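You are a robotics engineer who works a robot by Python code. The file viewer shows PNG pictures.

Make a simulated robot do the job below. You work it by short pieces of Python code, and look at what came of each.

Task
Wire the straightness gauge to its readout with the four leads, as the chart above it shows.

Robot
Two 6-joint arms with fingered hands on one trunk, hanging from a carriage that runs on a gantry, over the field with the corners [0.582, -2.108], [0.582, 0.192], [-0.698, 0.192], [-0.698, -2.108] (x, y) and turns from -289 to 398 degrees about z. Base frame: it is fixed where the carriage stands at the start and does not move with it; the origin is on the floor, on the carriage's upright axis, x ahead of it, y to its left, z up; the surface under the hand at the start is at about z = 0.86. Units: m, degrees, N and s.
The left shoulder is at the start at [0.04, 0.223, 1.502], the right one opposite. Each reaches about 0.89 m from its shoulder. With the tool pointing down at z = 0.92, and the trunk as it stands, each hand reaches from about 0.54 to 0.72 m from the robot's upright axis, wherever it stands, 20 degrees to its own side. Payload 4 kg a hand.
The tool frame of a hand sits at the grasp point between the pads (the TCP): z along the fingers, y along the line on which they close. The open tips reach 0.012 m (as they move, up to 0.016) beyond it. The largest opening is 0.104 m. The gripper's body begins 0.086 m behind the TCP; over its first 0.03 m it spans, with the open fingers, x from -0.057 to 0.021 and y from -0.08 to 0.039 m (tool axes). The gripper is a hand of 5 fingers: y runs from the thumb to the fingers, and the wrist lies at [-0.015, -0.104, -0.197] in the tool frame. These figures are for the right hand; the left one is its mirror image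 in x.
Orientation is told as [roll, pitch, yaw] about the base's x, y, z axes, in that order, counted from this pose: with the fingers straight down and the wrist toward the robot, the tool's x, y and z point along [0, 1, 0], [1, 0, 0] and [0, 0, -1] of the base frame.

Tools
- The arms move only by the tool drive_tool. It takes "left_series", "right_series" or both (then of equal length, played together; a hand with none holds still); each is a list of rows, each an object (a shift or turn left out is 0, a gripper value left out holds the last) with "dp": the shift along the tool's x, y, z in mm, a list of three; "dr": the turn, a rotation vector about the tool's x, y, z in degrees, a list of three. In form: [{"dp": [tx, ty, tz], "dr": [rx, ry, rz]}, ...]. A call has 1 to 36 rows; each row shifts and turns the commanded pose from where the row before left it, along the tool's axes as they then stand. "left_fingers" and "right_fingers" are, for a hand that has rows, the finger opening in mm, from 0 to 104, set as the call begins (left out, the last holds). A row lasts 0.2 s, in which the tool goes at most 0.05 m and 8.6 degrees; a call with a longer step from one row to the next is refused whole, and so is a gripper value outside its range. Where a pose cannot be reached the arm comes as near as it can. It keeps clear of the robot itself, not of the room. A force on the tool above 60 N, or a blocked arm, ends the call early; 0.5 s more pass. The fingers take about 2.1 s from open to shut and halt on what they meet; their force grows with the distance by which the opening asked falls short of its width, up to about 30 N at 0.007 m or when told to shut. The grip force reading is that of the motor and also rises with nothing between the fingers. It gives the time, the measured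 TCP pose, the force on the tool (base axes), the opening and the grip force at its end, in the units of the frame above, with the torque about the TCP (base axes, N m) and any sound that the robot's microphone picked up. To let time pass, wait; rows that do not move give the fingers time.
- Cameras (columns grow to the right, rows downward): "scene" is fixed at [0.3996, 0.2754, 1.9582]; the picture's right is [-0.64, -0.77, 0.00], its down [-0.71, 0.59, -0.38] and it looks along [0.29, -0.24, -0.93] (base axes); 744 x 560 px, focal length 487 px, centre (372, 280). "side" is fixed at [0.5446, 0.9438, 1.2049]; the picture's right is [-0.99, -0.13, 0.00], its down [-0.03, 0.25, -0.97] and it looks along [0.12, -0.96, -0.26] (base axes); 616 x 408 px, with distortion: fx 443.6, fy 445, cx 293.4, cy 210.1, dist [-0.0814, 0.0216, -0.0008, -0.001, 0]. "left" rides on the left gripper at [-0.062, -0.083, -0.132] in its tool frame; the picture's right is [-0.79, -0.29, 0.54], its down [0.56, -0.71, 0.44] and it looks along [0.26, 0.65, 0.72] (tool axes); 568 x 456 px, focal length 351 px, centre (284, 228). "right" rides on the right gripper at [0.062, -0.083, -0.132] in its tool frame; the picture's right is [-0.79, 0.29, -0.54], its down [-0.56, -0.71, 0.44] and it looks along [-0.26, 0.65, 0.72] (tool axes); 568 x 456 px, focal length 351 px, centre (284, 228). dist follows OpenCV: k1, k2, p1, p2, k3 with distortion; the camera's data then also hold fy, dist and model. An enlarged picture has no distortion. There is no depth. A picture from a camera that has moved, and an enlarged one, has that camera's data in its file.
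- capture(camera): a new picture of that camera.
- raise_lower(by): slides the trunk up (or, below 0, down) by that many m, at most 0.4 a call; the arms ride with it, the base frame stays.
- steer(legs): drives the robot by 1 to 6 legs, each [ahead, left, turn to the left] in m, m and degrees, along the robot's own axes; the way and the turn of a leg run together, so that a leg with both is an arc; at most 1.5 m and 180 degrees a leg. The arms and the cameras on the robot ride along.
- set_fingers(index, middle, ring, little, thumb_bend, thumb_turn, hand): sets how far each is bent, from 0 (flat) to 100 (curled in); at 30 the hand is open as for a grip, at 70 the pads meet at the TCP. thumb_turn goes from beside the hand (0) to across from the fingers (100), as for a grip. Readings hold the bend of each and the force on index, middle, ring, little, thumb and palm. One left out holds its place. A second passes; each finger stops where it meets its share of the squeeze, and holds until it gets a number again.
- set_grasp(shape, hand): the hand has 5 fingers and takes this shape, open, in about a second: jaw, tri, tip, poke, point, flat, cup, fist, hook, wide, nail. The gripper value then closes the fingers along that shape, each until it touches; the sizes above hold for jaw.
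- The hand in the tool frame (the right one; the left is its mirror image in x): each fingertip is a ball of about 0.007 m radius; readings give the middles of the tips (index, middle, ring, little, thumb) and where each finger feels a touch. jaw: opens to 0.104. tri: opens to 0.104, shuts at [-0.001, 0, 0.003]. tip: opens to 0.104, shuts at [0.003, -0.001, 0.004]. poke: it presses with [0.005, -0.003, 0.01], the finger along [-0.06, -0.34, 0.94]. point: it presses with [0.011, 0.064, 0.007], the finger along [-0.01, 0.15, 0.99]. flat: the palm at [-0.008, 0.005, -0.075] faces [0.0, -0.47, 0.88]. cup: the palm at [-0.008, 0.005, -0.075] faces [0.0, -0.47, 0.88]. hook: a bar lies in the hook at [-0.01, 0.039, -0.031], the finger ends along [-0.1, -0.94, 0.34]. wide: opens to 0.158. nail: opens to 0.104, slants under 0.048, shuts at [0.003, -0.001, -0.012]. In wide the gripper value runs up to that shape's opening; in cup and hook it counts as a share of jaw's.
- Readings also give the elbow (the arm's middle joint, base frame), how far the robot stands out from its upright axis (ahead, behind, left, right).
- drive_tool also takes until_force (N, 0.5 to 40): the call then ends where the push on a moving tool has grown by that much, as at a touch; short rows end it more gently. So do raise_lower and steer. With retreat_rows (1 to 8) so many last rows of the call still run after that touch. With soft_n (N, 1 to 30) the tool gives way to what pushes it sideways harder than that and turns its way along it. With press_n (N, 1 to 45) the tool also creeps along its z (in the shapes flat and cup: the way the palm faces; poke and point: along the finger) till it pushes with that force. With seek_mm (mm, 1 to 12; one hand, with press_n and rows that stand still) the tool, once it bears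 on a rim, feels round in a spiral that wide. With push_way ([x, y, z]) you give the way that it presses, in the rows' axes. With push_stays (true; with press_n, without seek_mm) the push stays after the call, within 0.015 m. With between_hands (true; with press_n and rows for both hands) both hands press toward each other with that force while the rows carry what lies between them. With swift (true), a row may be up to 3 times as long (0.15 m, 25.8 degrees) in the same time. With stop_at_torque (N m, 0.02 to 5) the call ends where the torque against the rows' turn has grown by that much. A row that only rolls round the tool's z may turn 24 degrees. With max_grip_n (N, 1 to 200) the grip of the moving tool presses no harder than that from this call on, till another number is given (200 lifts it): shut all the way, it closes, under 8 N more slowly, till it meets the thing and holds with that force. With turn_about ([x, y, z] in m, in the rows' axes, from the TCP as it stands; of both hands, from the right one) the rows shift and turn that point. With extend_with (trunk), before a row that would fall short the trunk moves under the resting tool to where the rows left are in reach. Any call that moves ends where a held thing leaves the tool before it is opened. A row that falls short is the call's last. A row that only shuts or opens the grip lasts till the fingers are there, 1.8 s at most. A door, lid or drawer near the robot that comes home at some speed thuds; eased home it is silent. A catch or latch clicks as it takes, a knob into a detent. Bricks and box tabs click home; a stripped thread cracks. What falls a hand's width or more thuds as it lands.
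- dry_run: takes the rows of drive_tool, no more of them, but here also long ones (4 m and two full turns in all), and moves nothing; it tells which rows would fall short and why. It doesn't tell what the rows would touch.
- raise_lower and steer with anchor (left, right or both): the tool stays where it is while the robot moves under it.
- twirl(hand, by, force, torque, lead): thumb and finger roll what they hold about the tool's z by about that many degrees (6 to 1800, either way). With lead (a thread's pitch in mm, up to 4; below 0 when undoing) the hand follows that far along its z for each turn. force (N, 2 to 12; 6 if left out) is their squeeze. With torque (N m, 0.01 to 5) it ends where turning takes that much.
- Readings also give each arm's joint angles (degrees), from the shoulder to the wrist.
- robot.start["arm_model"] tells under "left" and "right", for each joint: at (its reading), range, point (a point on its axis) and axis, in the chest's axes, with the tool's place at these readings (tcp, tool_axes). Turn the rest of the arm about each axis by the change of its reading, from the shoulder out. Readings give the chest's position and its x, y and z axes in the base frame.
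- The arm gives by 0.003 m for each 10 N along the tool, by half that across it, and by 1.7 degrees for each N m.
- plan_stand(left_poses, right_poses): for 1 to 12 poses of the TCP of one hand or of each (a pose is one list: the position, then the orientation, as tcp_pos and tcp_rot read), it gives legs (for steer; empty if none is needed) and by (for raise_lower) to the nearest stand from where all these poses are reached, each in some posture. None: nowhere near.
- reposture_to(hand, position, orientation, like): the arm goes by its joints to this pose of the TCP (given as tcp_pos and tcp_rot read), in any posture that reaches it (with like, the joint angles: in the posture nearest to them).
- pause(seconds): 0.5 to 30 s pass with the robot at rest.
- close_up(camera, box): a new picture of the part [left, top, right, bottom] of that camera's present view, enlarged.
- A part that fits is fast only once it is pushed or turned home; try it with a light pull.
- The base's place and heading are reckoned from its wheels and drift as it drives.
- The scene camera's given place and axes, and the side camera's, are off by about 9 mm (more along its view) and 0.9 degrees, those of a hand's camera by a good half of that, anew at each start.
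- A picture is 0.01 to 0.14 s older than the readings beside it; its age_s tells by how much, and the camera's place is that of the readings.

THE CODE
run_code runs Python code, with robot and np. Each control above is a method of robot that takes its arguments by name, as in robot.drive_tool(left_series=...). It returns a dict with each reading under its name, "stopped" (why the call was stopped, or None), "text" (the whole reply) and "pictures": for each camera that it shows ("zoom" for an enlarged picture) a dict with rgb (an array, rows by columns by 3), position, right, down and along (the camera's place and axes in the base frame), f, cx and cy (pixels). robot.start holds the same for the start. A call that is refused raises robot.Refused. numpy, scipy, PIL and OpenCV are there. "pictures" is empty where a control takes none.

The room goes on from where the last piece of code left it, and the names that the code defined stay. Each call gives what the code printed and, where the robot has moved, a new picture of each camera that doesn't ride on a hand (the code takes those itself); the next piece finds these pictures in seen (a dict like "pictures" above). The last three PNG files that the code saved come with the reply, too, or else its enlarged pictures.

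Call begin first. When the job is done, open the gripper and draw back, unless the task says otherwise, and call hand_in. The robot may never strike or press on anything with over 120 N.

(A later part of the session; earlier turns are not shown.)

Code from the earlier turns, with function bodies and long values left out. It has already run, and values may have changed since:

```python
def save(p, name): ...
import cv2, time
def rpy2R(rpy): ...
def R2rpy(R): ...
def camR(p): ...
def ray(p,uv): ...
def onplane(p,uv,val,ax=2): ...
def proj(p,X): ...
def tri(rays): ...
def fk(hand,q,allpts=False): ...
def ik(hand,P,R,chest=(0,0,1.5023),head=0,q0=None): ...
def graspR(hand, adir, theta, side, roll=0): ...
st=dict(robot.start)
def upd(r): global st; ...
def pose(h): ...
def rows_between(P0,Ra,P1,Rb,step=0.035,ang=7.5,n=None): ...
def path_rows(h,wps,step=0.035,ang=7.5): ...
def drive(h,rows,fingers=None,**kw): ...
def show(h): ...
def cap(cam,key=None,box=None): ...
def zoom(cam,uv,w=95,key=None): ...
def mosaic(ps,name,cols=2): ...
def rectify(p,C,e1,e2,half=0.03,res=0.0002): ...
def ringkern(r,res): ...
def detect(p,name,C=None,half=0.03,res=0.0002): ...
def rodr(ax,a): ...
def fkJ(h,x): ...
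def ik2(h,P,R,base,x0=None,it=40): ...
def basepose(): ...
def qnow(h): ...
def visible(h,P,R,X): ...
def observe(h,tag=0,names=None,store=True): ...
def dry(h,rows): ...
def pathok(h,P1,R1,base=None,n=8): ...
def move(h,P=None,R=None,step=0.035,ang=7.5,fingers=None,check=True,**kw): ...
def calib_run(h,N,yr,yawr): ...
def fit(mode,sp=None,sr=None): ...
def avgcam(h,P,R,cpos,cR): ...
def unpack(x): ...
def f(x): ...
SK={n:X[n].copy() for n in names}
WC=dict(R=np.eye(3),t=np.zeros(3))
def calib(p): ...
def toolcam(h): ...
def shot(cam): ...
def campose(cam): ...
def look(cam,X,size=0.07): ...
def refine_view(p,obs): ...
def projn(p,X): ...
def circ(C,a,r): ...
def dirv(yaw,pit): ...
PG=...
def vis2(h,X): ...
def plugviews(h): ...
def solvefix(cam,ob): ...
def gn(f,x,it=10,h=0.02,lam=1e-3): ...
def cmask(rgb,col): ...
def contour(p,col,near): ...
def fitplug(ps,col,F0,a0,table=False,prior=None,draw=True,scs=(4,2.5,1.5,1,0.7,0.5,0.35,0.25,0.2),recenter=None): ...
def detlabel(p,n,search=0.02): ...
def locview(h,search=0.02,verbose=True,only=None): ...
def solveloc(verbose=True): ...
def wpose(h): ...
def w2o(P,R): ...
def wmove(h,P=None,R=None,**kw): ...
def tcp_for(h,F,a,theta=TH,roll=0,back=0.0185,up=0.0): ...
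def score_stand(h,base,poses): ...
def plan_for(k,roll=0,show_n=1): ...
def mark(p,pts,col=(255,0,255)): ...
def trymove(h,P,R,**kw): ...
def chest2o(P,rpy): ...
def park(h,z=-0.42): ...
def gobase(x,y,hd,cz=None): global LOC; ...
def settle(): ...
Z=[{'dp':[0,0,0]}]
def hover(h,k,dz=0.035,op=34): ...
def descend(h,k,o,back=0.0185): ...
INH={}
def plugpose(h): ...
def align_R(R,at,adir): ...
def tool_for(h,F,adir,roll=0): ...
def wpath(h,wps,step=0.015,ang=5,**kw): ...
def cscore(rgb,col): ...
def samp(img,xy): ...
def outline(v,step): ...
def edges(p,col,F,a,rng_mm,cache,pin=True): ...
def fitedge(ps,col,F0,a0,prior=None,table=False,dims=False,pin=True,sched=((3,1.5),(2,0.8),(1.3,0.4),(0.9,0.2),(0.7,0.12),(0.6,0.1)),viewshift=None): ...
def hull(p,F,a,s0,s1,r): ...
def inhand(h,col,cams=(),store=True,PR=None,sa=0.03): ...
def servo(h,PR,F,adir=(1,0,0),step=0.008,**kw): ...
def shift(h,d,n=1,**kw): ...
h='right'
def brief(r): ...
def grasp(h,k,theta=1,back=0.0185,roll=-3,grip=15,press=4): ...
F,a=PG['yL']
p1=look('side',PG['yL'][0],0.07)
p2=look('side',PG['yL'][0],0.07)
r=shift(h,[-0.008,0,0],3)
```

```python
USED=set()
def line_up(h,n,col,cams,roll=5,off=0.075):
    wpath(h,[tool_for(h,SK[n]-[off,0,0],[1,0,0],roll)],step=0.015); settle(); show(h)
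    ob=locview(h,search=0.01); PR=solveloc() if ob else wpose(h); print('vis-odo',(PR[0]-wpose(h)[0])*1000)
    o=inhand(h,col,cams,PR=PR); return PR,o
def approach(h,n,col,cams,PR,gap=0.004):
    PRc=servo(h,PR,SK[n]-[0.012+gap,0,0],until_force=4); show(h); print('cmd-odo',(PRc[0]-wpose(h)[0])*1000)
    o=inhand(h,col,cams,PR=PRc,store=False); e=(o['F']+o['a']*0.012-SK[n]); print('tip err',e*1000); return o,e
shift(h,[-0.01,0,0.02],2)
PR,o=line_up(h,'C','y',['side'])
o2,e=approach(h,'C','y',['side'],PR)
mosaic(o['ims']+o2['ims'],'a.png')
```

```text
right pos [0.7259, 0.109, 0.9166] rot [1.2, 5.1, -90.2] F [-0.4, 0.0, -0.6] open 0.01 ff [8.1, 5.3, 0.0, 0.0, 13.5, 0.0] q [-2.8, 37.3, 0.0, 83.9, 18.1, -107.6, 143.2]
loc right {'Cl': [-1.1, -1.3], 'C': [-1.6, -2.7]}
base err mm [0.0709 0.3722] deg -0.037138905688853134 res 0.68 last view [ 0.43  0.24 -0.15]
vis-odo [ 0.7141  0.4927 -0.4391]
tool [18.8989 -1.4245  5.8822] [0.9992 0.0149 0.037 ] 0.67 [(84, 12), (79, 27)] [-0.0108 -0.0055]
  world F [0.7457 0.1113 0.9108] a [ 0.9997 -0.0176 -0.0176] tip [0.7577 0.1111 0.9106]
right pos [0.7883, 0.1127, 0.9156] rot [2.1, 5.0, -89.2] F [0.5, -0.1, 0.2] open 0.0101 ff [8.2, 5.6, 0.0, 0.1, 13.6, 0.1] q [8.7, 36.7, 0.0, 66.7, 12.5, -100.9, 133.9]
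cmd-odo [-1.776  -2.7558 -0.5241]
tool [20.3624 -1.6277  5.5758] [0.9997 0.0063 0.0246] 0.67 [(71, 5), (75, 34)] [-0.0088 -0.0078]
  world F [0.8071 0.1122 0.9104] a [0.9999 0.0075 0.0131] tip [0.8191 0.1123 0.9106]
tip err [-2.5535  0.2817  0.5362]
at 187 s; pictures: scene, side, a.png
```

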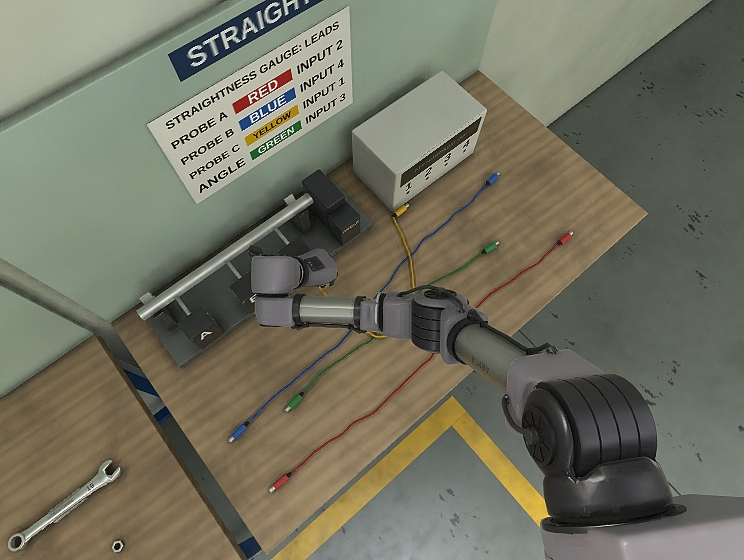

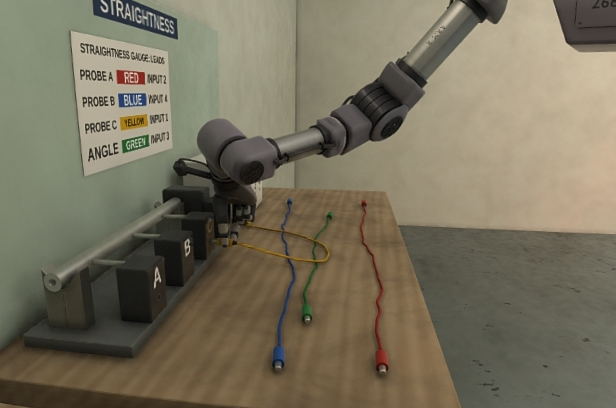

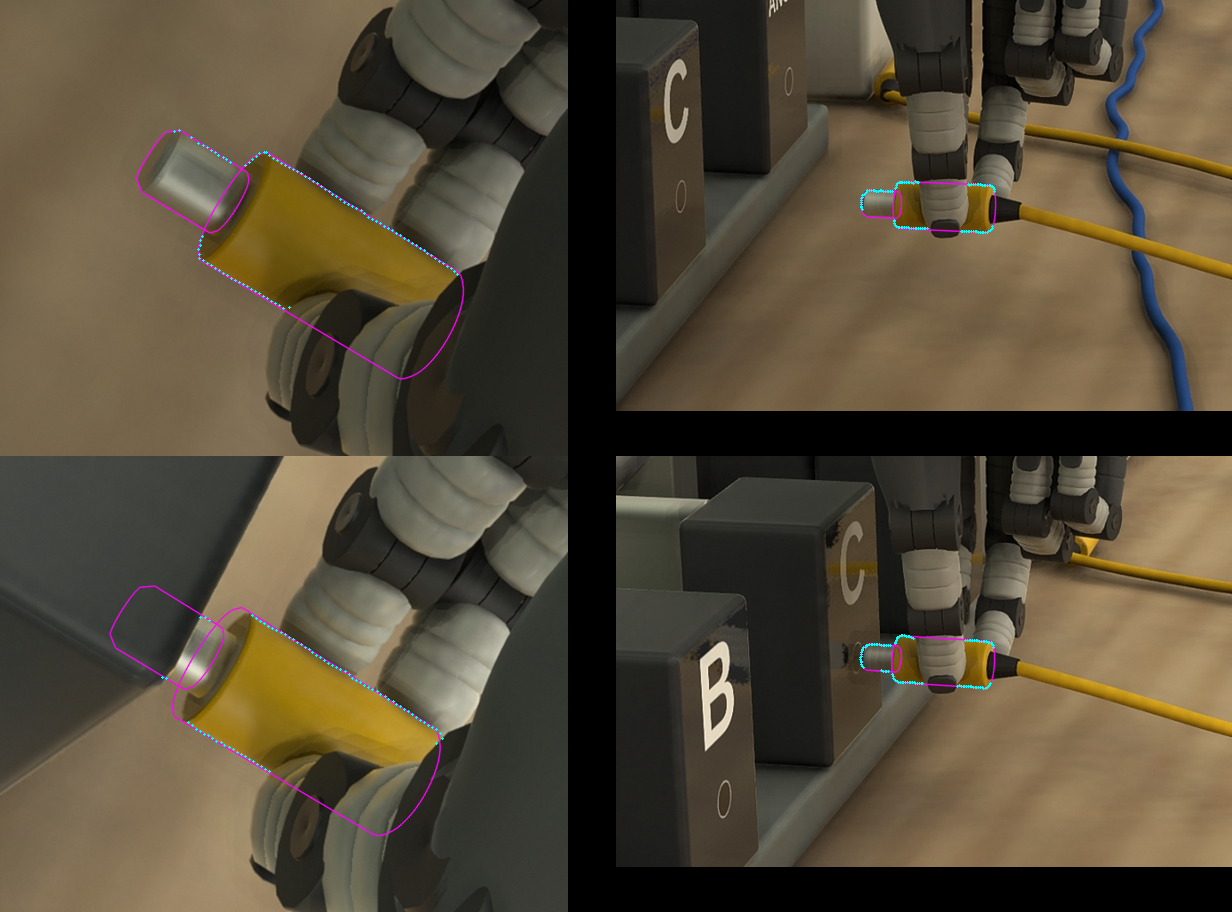

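```python
p=shot('right'); t,Rt=toolcam('right'); Rw=camR(p)@Rt.T; Pw=p['position']-Rw@t
print('avg TCP',Pw,'reading',wpose(h)[0],'-> tip',(Pw+Rw@(INH[h][0]+INH[h][1]*0.012)-SK['C'])*1000)
def drawbox(p,n,hw=0.028,top=0.0535,dep=0.05):
    im=np.ascontiguousarray(p['rgb']).copy(); c=SK[n]
    def L(a,b): cv2.line(im,tuple(np.round((projn(p,c+a)-0.5)*16).astype(int)),tuple(np.round((projn(p,c+b)-0.5)*16).astype(int)),(255,0,255),1,cv2.LINE_AA,4)
    for y in(-hw,hw):
        L([0,y,top],[dep,y,top]); L([0,y,top],[0,y,-0.035]); L([0,y,-0.035],[dep,y,-0.035])
    L([0,-hw,top],[0,hw,top]); return im
pz=look(h,SK['C']+[0.01,0,0.035],0.11)
g=lambda im:(255*(im/255.)**0.6).astype(np.uint8)
ps=look('side',SK['C']+[0,0,0.01],0.10); pc=look('scene',SK['A']+[0.02,0,0.02],0.12)
mosaic([g(drawbox(pz,'C')),g(pz['rgb']),g(drawbox(ps,'C')),g(drawbox(pc,'A'))],'a.png')
```

```text
avg TCP [0.7877 0.1121 0.9158] reading [0.7883 0.1126 0.9156] -> tip [-2.8278  2.2134  0.6262]
at 187 s; pictures: a.png
```

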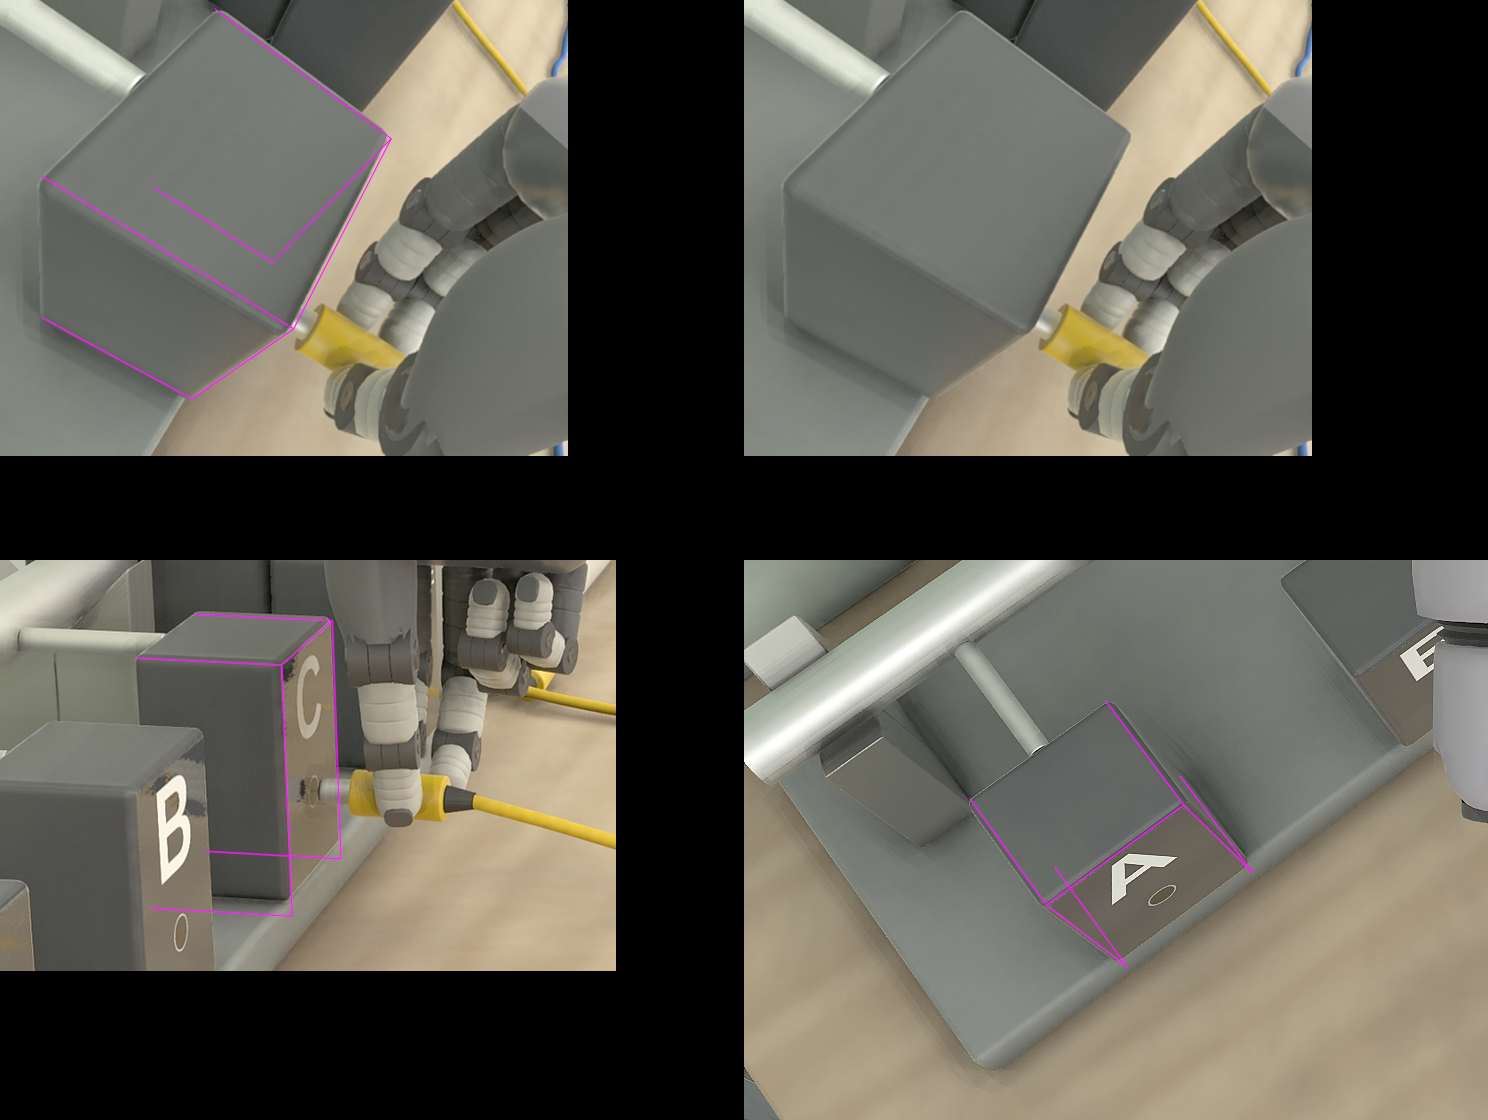

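```python
def avgpose(h):
    p=shot(h); t,Rt=toolcam(h); Rw=camR(p)@Rt.T; return p['position']-Rw@t,Rw
def tiperr(h,n,col,side=True):
    P,R=avgpose(h); F=P+R@INH[h][0]; a=R@INH[h][1]; o=None
    if side:
        F0,a0=F.copy(),a.copy()
        o=fitedge([look('side',F-a*0.008,0.06)],col,F,a,prior=lambda F,a:list((F-F0)/0.0006*6)+list((a-a0)/0.01*6),sched=((2.5,1),(1.5,0.6),(1.3,0.4),(0.9,0.2),(0.7,0.12),(0.6,0.1)))
        print('  odo tip',((F+a*0.012-SK[n])*1000).round(2),'side',((o['F']+o['a']*0.012-SK[n])*1000).round(2),o['a'],o['n'],round(o['inl'],2)); F,a=o['F'],o['a']
    return F+a*0.012-SK[n],o
def centre(h,n,col,side=True,tol=0.0005,N=5):
    for i in range(N):
        e,o=tiperr(h,n,col,side)
        if np.linalg.norm(e[1:])<tol: break
        shift(h,[0,-e[1]*0.9,-e[2]*0.9],1)
    return e,o
e,o=centre(h,'C','y'); show(h)
pz=look(h,SK['C']+[0.01,0,0.035],0.11)
mosaic([g(drawbox(pz,'C')),o['ims'][0]],'a.png')
```

```text
odo tip [-2.83  2.21  0.63] side [-3.05  2.07  0.83] [ 1.     -0.0018 -0.0007] [(78, 33)] 0.53
  odo tip [-3.65 -0.41 -0.38] side [-3.39 -0.26 -0.57] [ 1.      0.0076 -0.0006] [(56, 33)] 0.57
  odo tip [-3.    0.52  0.43] side [-3.06  0.68 -0.08] [ 1.      0.0068 -0.    ] [(75, 35)] 0.6
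  odo tip [-3.04 -2.17 -0.66] side [-3.02 -2.24 -0.42] [1.     0.0065 0.0003] [(76, 34)] 0.52
  odo tip [-2.36 -0.01  0.25] side [-2.77 -0.05 -0.01] [ 1.      0.0069 -0.0006] [(73, 35)] 0.57
right pos [0.7884, 0.1103, 0.9152] rot [2.1, 4.9, -88.7] F [-0.1, -0.2, 0.7] open 0.0101 ff [8.1, 5.3, 0.1, 0.0, 13.6, 0.1] q [8.2, 36.9, 0.0, 67.0, 12.6, -100.6, 133.6]
at 189 s; pictures: scene, side, a.png
```

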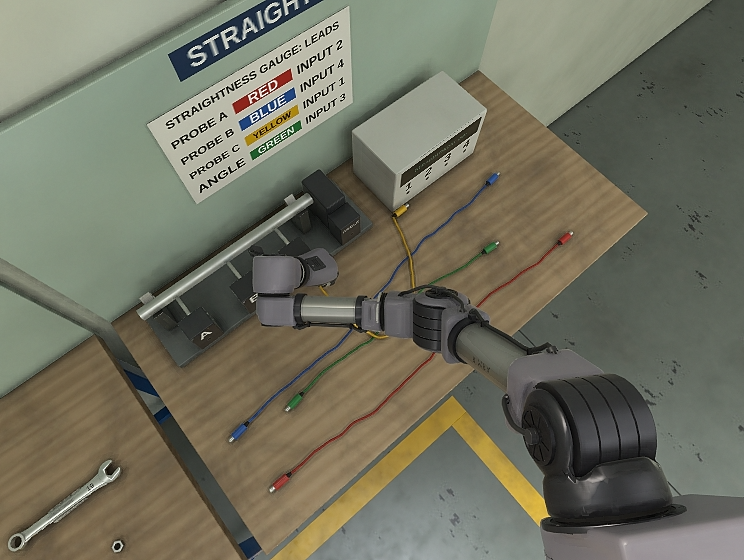

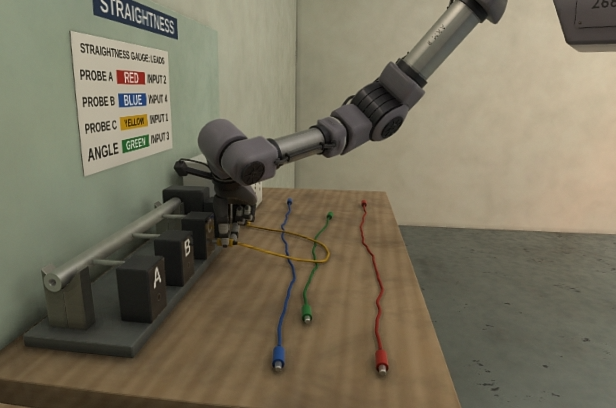

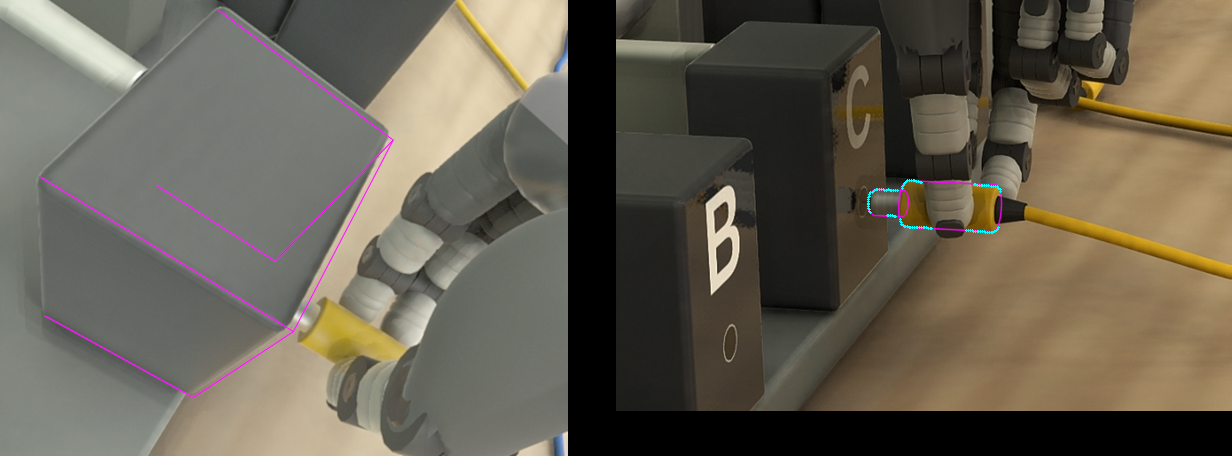

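```python
def box_edges(n,dm):
    hw,top,dep,r=dm; c=SK[n]; E={}
    x0,x1,y0,y1,z0,z1=r+0.0001,dep-r,-hw+r,hw-r,-0.026,top-r
    for nm,a,b in [('vFN',(x0,y1,z0),(x0,y1,z1)),('vFF',(x0,y0,z0),(x0,y0,z1)),('vRN',(x1,y1,z0),(x1,y1,z1)),('vRF',(x1,y0,z0),(x1,y0,z1)),
                   ('tF',(x0,y0,z1),(x0,y1,z1)),('tR',(x1,y0,z1),(x1,y1,z1)),('tN',(x0,y1,z1),(x1,y1,z1)),('tFar',(x0,y0,z1),(x1,y0,z1))]:
        E[nm]=(c+a,c+b)
    return E
FACES={'vFN':((-1,0,0),(0,1,0)),'vFF':((-1,0,0),(0,-1,0)),'vRN':((1,0,0),(0,1,0)),'vRF':((1,0,0),(0,-1,0)),'tF':((-1,0,0),(0,0,1)),'tR':((1,0,0),(0,0,1)),'tN':((0,1,0),(0,0,1)),'tFar':((0,-1,0),(0,0,1))}
def sil(cpos,n,dm,nm):
    a,b=box_edges(n,dm)[nm]; f1,f2=map(np.array,FACES[nm]); v=cpos-(a+b)/2
    nn=np.cross(b-a,v); nn/=np.linalg.norm(nn)
    if nn@(f1+f2)<0: nn=-nn
    return a+nn*dm[3],b+nn*dm[3],nn,(v@f1)*(v@f2)<0
def box_meas(p,n,dm,dc=np.zeros(3),rg=1.5,skip=()):
    q=dict(p); q['position']=p['position']+dc; im=cv2.GaussianBlur(np.ascontiguousarray(p['rgb']).astype(np.float32),(0,0),1.0); out={}
    Hh,Ww=im.shape[:2]
    for nm in FACES:
        a,b,nn,ok=sil(q['position'],n,dm,nm)
        if not ok or nm in skip: continue
        s=np.linspace(0.06,0.94,40); X=a+s[:,None]*(b-a); t=np.arange(-rg,rg,0.03)*1e-3
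        xy=projn(q,X[:,None]+t[None,:,None]*nn); ins=((xy>4)&(xy<[Ww-4,Hh-4])).all((1,2))
        if ins.sum()<8: continue
        xy=xy[ins]; dn=xy[:,-1]-xy[:,0]; dn=(dn/np.linalg.norm(dn,axis=1)[:,None])[:,None]
        gq=np.linalg.norm(samp(im,xy+dn)-samp(im,xy-dn),axis=2)
        m=np.median(gq,0); pk=[i for i in range(1,len(t)-1) if m[i]>=m[i-1] and m[i]>=m[i+1] and m[i]>0.6*m.max() and m[i]>2.0]
        if not pk: continue
        j=pk[-1]; w=12; lo=max(0,j-w); jj=lo+gq[:,lo:j+w+1].argmax(1)
        pts=xy[np.arange(len(xy)),jj]; d=np.stack([(pts[:,0]-p['cx'])/p['f'],(pts[:,1]-p['cy'])/p['f'],np.ones(len(pts))],1)@camR(p).T
        out[nm]=(d/np.linalg.norm(d,axis=1)[:,None],pts,float(m[j]))
    return out
def box_res(p,n,dm,dc,M):
    r={}
    for nm,(d,pts,_) in M.items():
        c=p['position']+dc; a,b,nn,ok=sil(c,n,dm,nm); D=np.linalg.norm((a+b)/2-c)
        r[nm]=float(np.median(((c+d*D)-a)@nn))*1000
    return r
def drawM(p,M):
    im=g(np.ascontiguousarray(p['rgb']))
    for nm,(d,pts,_) in M.items():
        for u,v in pts: cv2.circle(im,(int(u),int(v)),1,(255,0,255),-1)
    return im
DM=np.array([0.028,0.054,0.05,0.0025])
VB=[(look('scene',SK['A']+[0.02,0,0.02],0.12),'A'),(look('side',SK['A']+[0.02,0,0.015],0.11),'A'),(look('side',SK['B']+[0.02,0,0.015],0.11),'B'),(look('side',SK['C']+[0.02,0,0.015],0.11),'C'),(pz,'C')]
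ims=[]
for p,nn_ in VB:
    M=box_meas(p,nn_,DM); print(p['cam'],nn_,{k:round(v,2) for k,v in box_res(p,nn_,DM,np.zeros(3),M).items()},{k:round(v[2]) for k,v in M.items()}); ims.append(drawM(p,M))
mosaic(ims,'a.png',3)
```

```text
scene A {'vFN': 1.35, 'vRF': 0.76, 'tR': -0.1} {'vFN': 10, 'vRF': 6, 'tR': 25}
side A {'vFF': 0.54, 'vRN': 1.11, 'tR': 0.49, 'tFar': 1.24} {'vFF': 55, 'vRN': 63, 'tR': 26, 'tFar': 20}
side B {'vFF': 0.47, 'vRN': 0.91, 'tR': 1.06} {'vFF': 47, 'vRN': 42, 'tR': 34}
side C {'vFF': 0.23, 'vRN': 1.1, 'tR': 1.08, 'tFar': 1.47} {'vFF': 57, 'vRN': 2, 'tR': 36, 'tFar': 45}
right C {'vFN': -0.52, 'vRN': 1.15, 'tF': -0.79, 'tR': 0.93} {'vFN': 23, 'vRN': 13, 'tF': 111, 'tR': 32}
at 189 s; pictures: none, as the robot has not moved
```

```python
DM=np.array([0.028,0.055,0.05,0.002])
for it in range(2):
    Ms=[box_meas(p,nn_,DM,rg=1.8) for p,nn_ in VB]
    def f(x):
        dm=DM+x[:4]*1e-3; r=[]
        for i,((p,nn_),M) in enumerate(zip(VB,Ms)):
            rr=box_res(p,nn_,dm,x[4:7]*1e-3 if i==4 else np.zeros(3),M); r+=[v/0.15*(0.3 if M[k][2]<12 else 1) for k,v in rr.items()]
        return np.r_[r,x[:4]/1.5,x[4:]/1.0]
    x=gn(f,np.zeros(7)); DM=DM+x[:4]*1e-3; print(DM,x[4:])
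ims=[]
for i,((p,nn_),M) in enumerate(zip(VB,Ms)):
    print(p['cam'],nn_,{k:round(v,2) for k,v in box_res(p,nn_,DM,x[4:]*1e-3*(i==4),M).items()}); ims.append(drawM(p,M))
mosaic(ims,'a.png',3)
```

```text
[0.0297 0.055  0.0501 0.0028] [-0.7902  0.9813  0.1536]
[0.0298 0.0551 0.0502 0.0031] [-0.778   1.1134  0.2581]
scene A {'vFN': 0.19, 'vRF': 0.11, 'tR': -0.55, 'tN': -0.24}
side A {'vFF': -0.01, 'vRN': 0.19, 'tR': -0.24, 'tFar': -0.26}
side B {'vFF': -0.01, 'vRN': 0.12, 'tR': 0.3, 'tFar': 0.23}
side C {'vFF': -0.17, 'vRN': 1.66, 'tR': 0.22, 'tFar': 0.08}
right C {'vFN': -0.02, 'vRN': 0.64, 'tF': -0.09, 'tR': -0.13, 'tFar': 0.07}
at 189 s; pictures: none, as the robot has not moved
```

```python
DM=np.array([0.030,0.0551,0.0501,0.003]); DMS={'A':DM,'B':DM,'C':DM}
def tiperr(h,n,col,side=True,box=True):
    P,R=avgpose(h); F=P+R@INH[h][0]; a=R@INH[h][1]; a=a/np.linalg.norm(a); ims=[]
    sF=None
    if side:
        F0,a0=F.copy(),a.copy(); ps=look('side',F-a*0.008,0.06); v=F-ps['position']; v/=np.linalg.norm(v)
        o=fitedge([ps],col,F,a,prior=lambda F,a:[(F-F0)@v/0.0002*6]+list((F-F0)/0.003*3)+list((a-a0)/0.01*6),sched=((2.5,1),(1.5,0.6),(1.3,0.4),(0.9,0.2),(0.7,0.12),(0.6,0.1)))
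        sF=o['F']+o['a']*0.006-(F+a*0.006); ims+=o['ims']
    dc=np.zeros(3); M={}
    if box: p=look(h,SK[n]+[0.015,0,0.035],0.12)
    for rg in (2.2,1.2):
        if box: M=box_meas(p,n,DMS[n],dc,rg=rg)
        def f(x):
            r=list(x/0.8)
            if box: r+=[w/(0.2 if M[k][2]>15 else 0.5) for k,w in box_res(p,n,DMS[n],x*1e-3,M).items()]
            if sF is not None: d=x-sF*1000; r+=list((d-v*(d@v))/0.2)
            return np.array(r)
        dc=gn(f,dc*1000)*1e-3
    e=F+a*0.012-SK[n]
    print('  odo',(e*1000).round(2),'dc',(dc*1000).round(2),'-> tip',((e+dc)*1000).round(2),'a',a.round(3),'res',f(dc*1000)[3:].round(1),list(M))
    if box: ims.append(drawM(p,M))
    return e+dc,ims
def centre(h,n,col,tol=0.00035,N=5,**kw):
    for i in range(N):
        e,ims=tiperr(h,n,col,**kw)
        if np.linalg.norm(e[1:])<tol or i==N-1: break
        shift(h,[0,-e[1]*0.9,-e[2]*0.9],1)
    return e,ims
e,ims=centre(h,'C','y'); show(h)
mosaic(ims,'a.png')
```

```text
odo [-2.36 -0.01  0.25] dc [-0.87  0.81  0.01] -> tip [-3.22  0.8   0.26] a [ 1.     0.007 -0.002] res [-0.9  1.  -0.3 -1.1 -0.1 -0.1 -0.2  0.5] ['vFN', 'vRN', 'tF', 'tR', 'tFar']
  odo [-2.36  0.13  0.31] dc [-0.83  0.8  -0.08] -> tip [-3.2   0.93  0.23] a [ 1.     0.007 -0.002] res [-0.8  0.8 -0.5 -1.2 -0.1  0.  -0.2  0.6] ['vFN', 'vRN', 'tF', 'tR', 'tFar']
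  odo [-3.56 -0.44 -0.01] dc [0.11 0.15 0.09] -> tip [-3.45 -0.3   0.08] a [ 1.     0.007 -0.002] res [-0.9  0.6  0.1 -1.7 -0.4  0.7 -0.1  0.8] ['vFN', 'vRN', 'tF', 'tR', 'tFar']
right pos [0.7876, 0.1095, 0.9155] rot [2.1, 5.0, -88.7] F [0.7, 0.6, 0.9] open 0.0101 ff [8.1, 5.4, 0.1, 0.0, 13.4, 0.0] q [8.0, 37.0, 0.0, 67.2, 12.8, -100.5, 133.7]
at 190 s; pictures: scene, side, a.png
```

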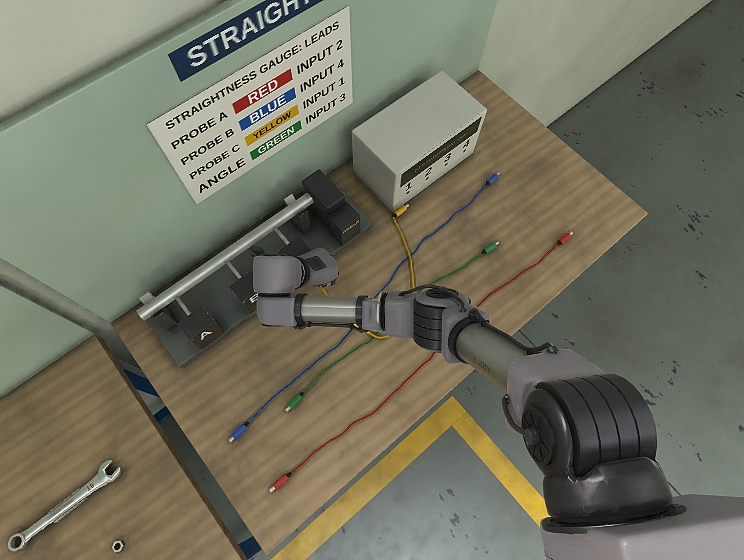

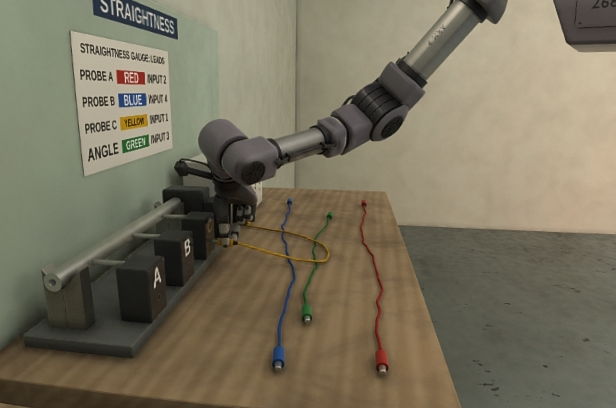

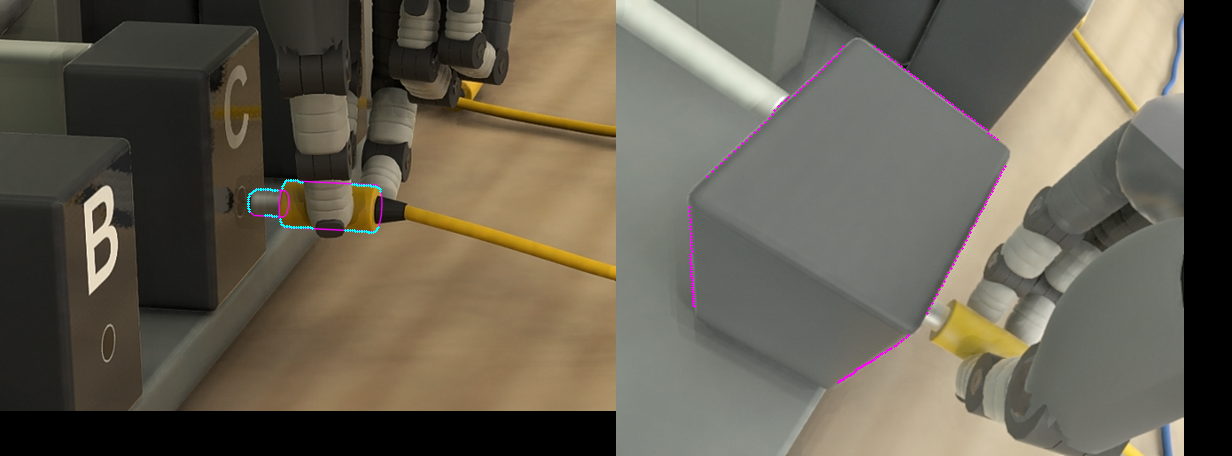

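```python
r=shift(h,[0.008,0,0],10,until_force=3); brief(r); show(h)
e,ims=tiperr(h,'C','y'); mosaic(ims+[look('side',SK['C'],0.04)],'a.png',3)
```

```text
clock: 192.2 | right joints allow a turn about the tool's z of: [40.0, -120.0]
right pos [0.7948, 0.1097, 0.9145] rot [2.0, 5.0, -88.7] F [-2.5, 0.0, 0.4] open 0.0103 ff [7.3, 6.2, 0.0, 0.0, 13.5, 0.0] q [9.7, 36.9, 0.0, 64.6, 12.1, -99.6, 132.5]
  odo [ 3.68 -0.29 -0.78] dc [-0.58  0.15  0.59] -> tip [ 3.1  -0.14 -0.18] a [ 1.     0.007 -0.004] res [-0.8  0.5  0.3 -2.2  0.4  1.8  0.6 -0. ] ['vFN', 'vRN', 'tF', 'tR', 'tFar']
at 192 s; pictures: scene, side, a.png
```

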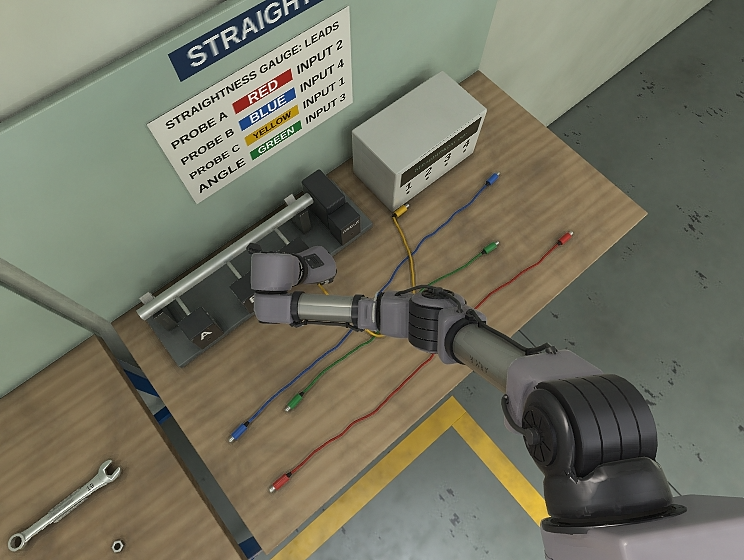

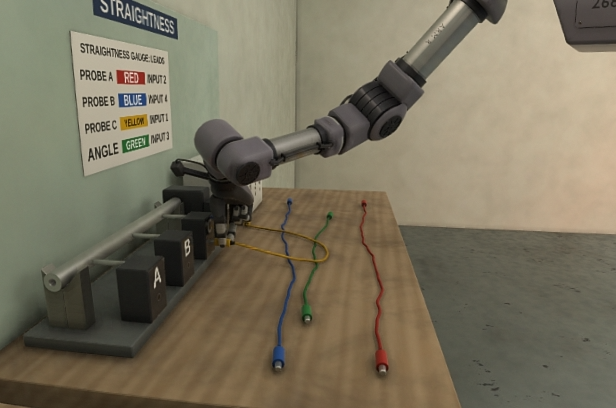

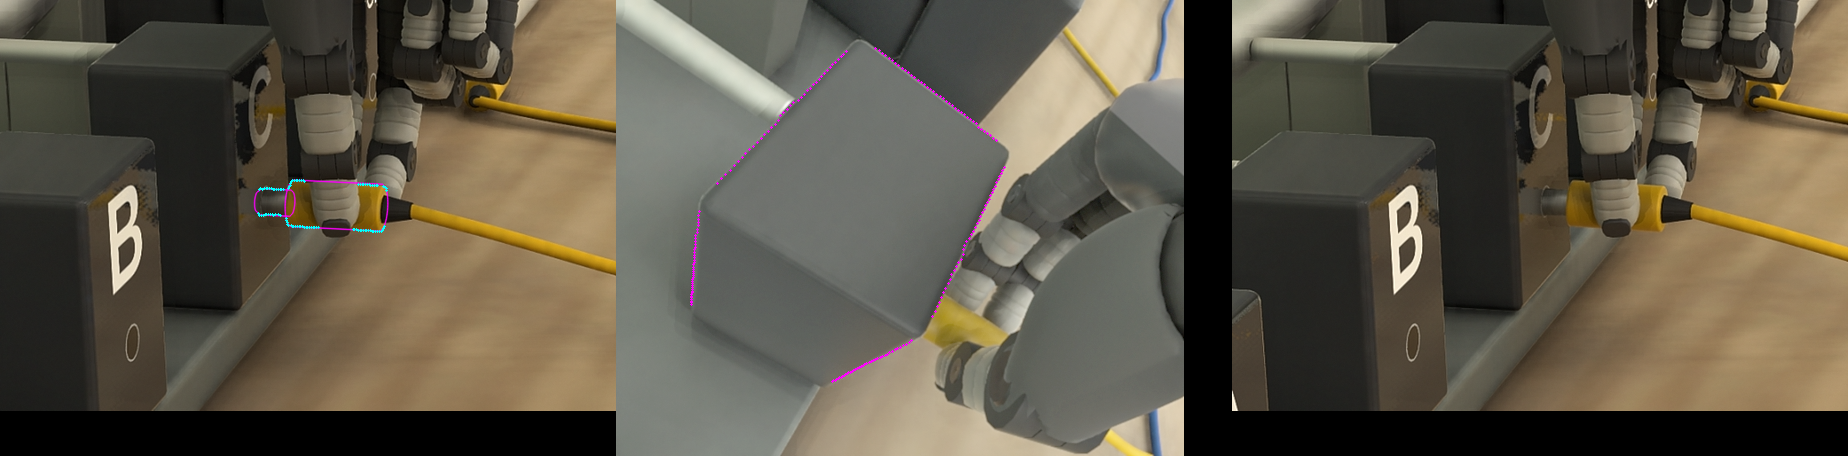

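```python
r=shift(h,[0.011,0,0],11,until_force=8); brief(r); show(h)
e,ims=tiperr(h,'C','y'); mosaic(ims+[look('side',SK['C'],0.04)],'a.png',3)
```

```text
STOPPED: stopped in row 11 (right hand): the force on the tool changed by as much as was asked; the commanded pose now lies on the row's line, as far along as the tool got
clock: 195.1 | right joints allow a turn about the tool's z of: [40.0, -120.0] | stopped in row 11 (right hand): the force on the tool changed by as much as was asked; the commanded pose now lies on the row's line, as far along as the tool got
right pos [0.8007, 0.1092, 0.9149] rot [1.8, 4.9, -88.8] F [-5.2, 0.0, -0.1] open 0.0104 ff [7.7, 6.0, 0.0, 0.0, 13.7, 0.0] q [11.3, 36.8, 0.0, 62.3, 11.5, -99.1, 131.5]
  odo [ 8.93 -0.49  0.18] dc [-0.44 -0.05 -0.25] -> tip [ 8.49 -0.54 -0.06] a [ 1.     0.005 -0.007] res [-1.2 -0.2  1.1 -2.9  0.4  3.4  1.1  0. ] ['vFN', 'vRN', 'tF', 'tR', 'tFar']
at 195 s; pictures: scene, side, a.png
```

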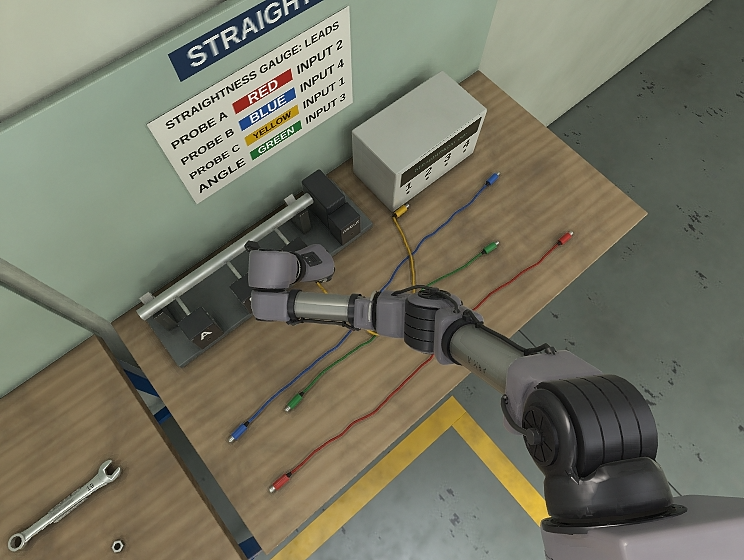

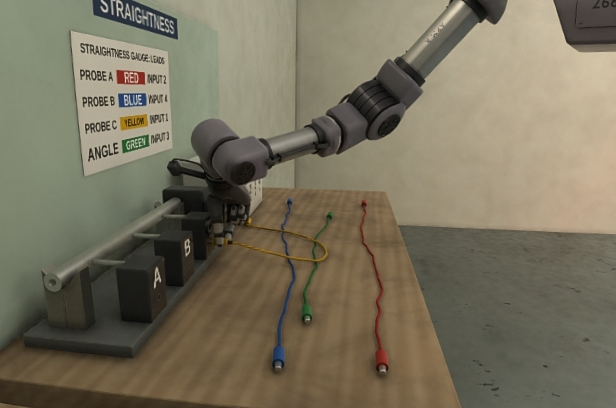

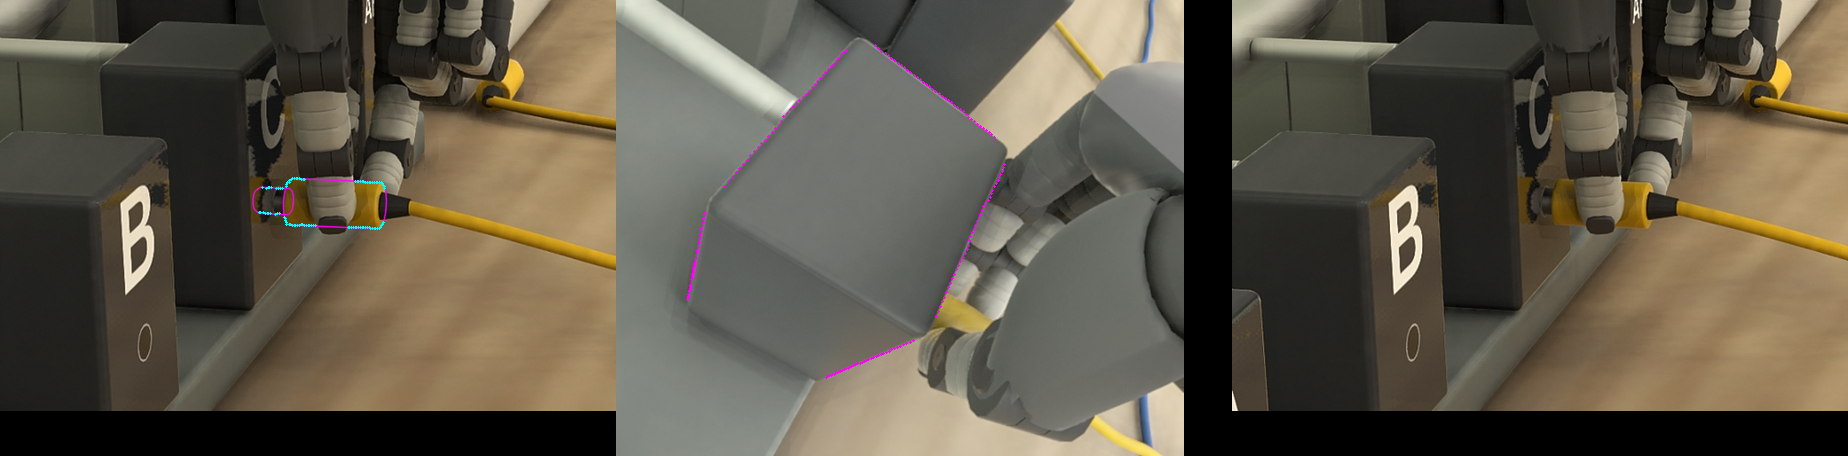

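```python
drive(h,Z,fingers=0,max_grip_n=22); show(h)
r=shift(h,[0.011,0,0],11,until_force=12); brief(r); show(h); print(st[h+'_fingertips'])
mosaic([look('side',SK['C'],0.04)],'a.png',1)
```

```text
right pos [0.8009, 0.1094, 0.9149] rot [2.4, 4.9, -88.8] F [-5.8, 0.2, 2.0] open 0.0091 ff [10.7, 8.8, 0.1, 0.0, 19.0, 0.0] q [11.1, 36.8, 0.0, 62.7, 11.4, -98.9, 131.9]
STOPPED: stopped in row 11 (right hand): the force on the tool changed by as much as was asked; the commanded pose now lies on the row's line, as far along as the tool got
clock: 198.6 | right joints allow a turn about the tool's z of: [30.0, -120.0] | heard: snap | stopped in row 11 (right hand): the force on the tool changed by as much as was asked; the commanded pose now lies on the row's line, as far along as the tool got
right pos [0.805, 0.1092, 0.9165] rot [1.9, 4.8, -88.9] F [-9.6, -0.3, 1.1] open 0.0082 ff [11.5, 9.5, 0.0, 0.0, 21.0, 0.0] q [12.8, 36.7, 0.0, 60.2, 10.9, -98.3, 130.7]
[[0.0058, 0.0092, 0.0037], [-0.0106, 0.0099, 0.0033], [-0.0269, -0.0042, -0.0663], [-0.0426, -0.0067, -0.07], [-0.0019, -0.0134, 0.0014]]
at 199 s; pictures: scene, side, a.png
```

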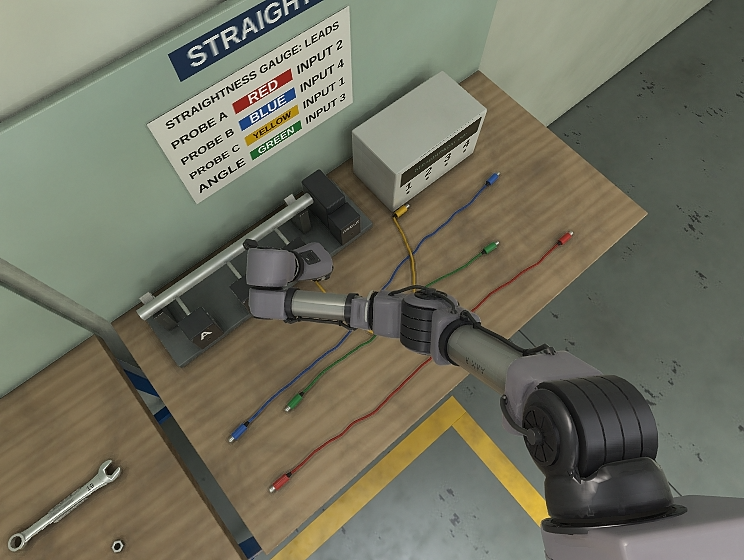

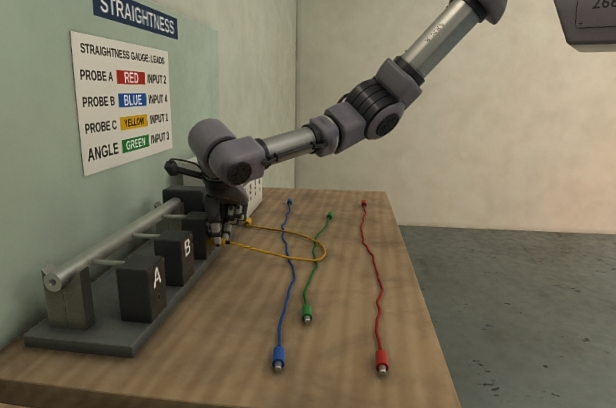

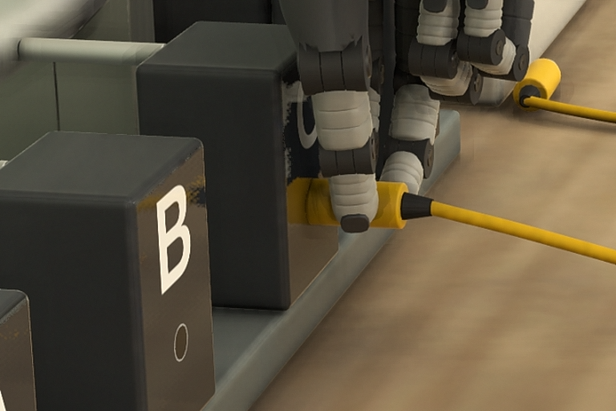

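```python
def relax(h,target=0.0,N=4):
    for i in range(N):
        fx=(WC['R']@np.array(st[h+'_ft_force']))[0]
        if abs(fx-target)<1.3: break
        shift(h,[float(np.clip((fx-target)*0.00028,-0.002,0.002)),0,0],1)
    print('relaxed',st[h+'_ft_force'],st[h+'_tcp_pos'])
def letgo(h,n):
    relax(h,2.5,5); relax(h,0,2)
    drive(h,Z*2,fingers=28); show(h)
    shift(h,[-0.006,0,0.03],4,until_force=5); shift(h,[-0.04,0,0.05],3); USED.add(n)
def seated(n,col,cams=('side','scene')):
    ps=[look(c,SK[n]-[0.016,0,0],0.06) for c in cams]
    o=fitedge(ps,col,SK[n]-[0.0005,0,0],[1,0,0],pin=False,prior=lambda F,a:list((F-SK[n])[1:]/0.0003)+list((a-[1,0,0])/0.02))
    print('seated',n,(o['F']-SK[n])*1000,o['a'],o['n'],round(o['inl'],2)); return o['ims']
letgo(h,'C')
wmove(h,[0.66,0.30,1.02],graspR(h,[0.4,1,0],1,1))
mosaic(seated('C','y'),'a.png')
```

```text
relaxed [2.1, 1.4, -3.6] [0.8045, 0.1094, 0.9155]
relaxed [0.7, -0.1, -1.4] [0.8046, 0.1095, 0.9153]
right pos [0.8023, 0.1103, 0.9172] rot [2.1, 4.9, -88.7] F [0.3, 0.9, -0.4] open 0.0299 ff [0.0, 0.1, 0.0, 0.0, 0.0, 0.0] q [12.0, 36.8, 0.0, 61.4, 11.1, -98.6, 131.2]
pos miss [ 0.0843 -0.1598 -0.0208]
rot miss 55.889191992706294
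seated C [ 0.1352 -0.1764  0.2081] [ 0.9998  0.0096 -0.0182] [(115, 0), (0, 0)] 0.79
at 206 s; pictures: scene, side, a.png
```

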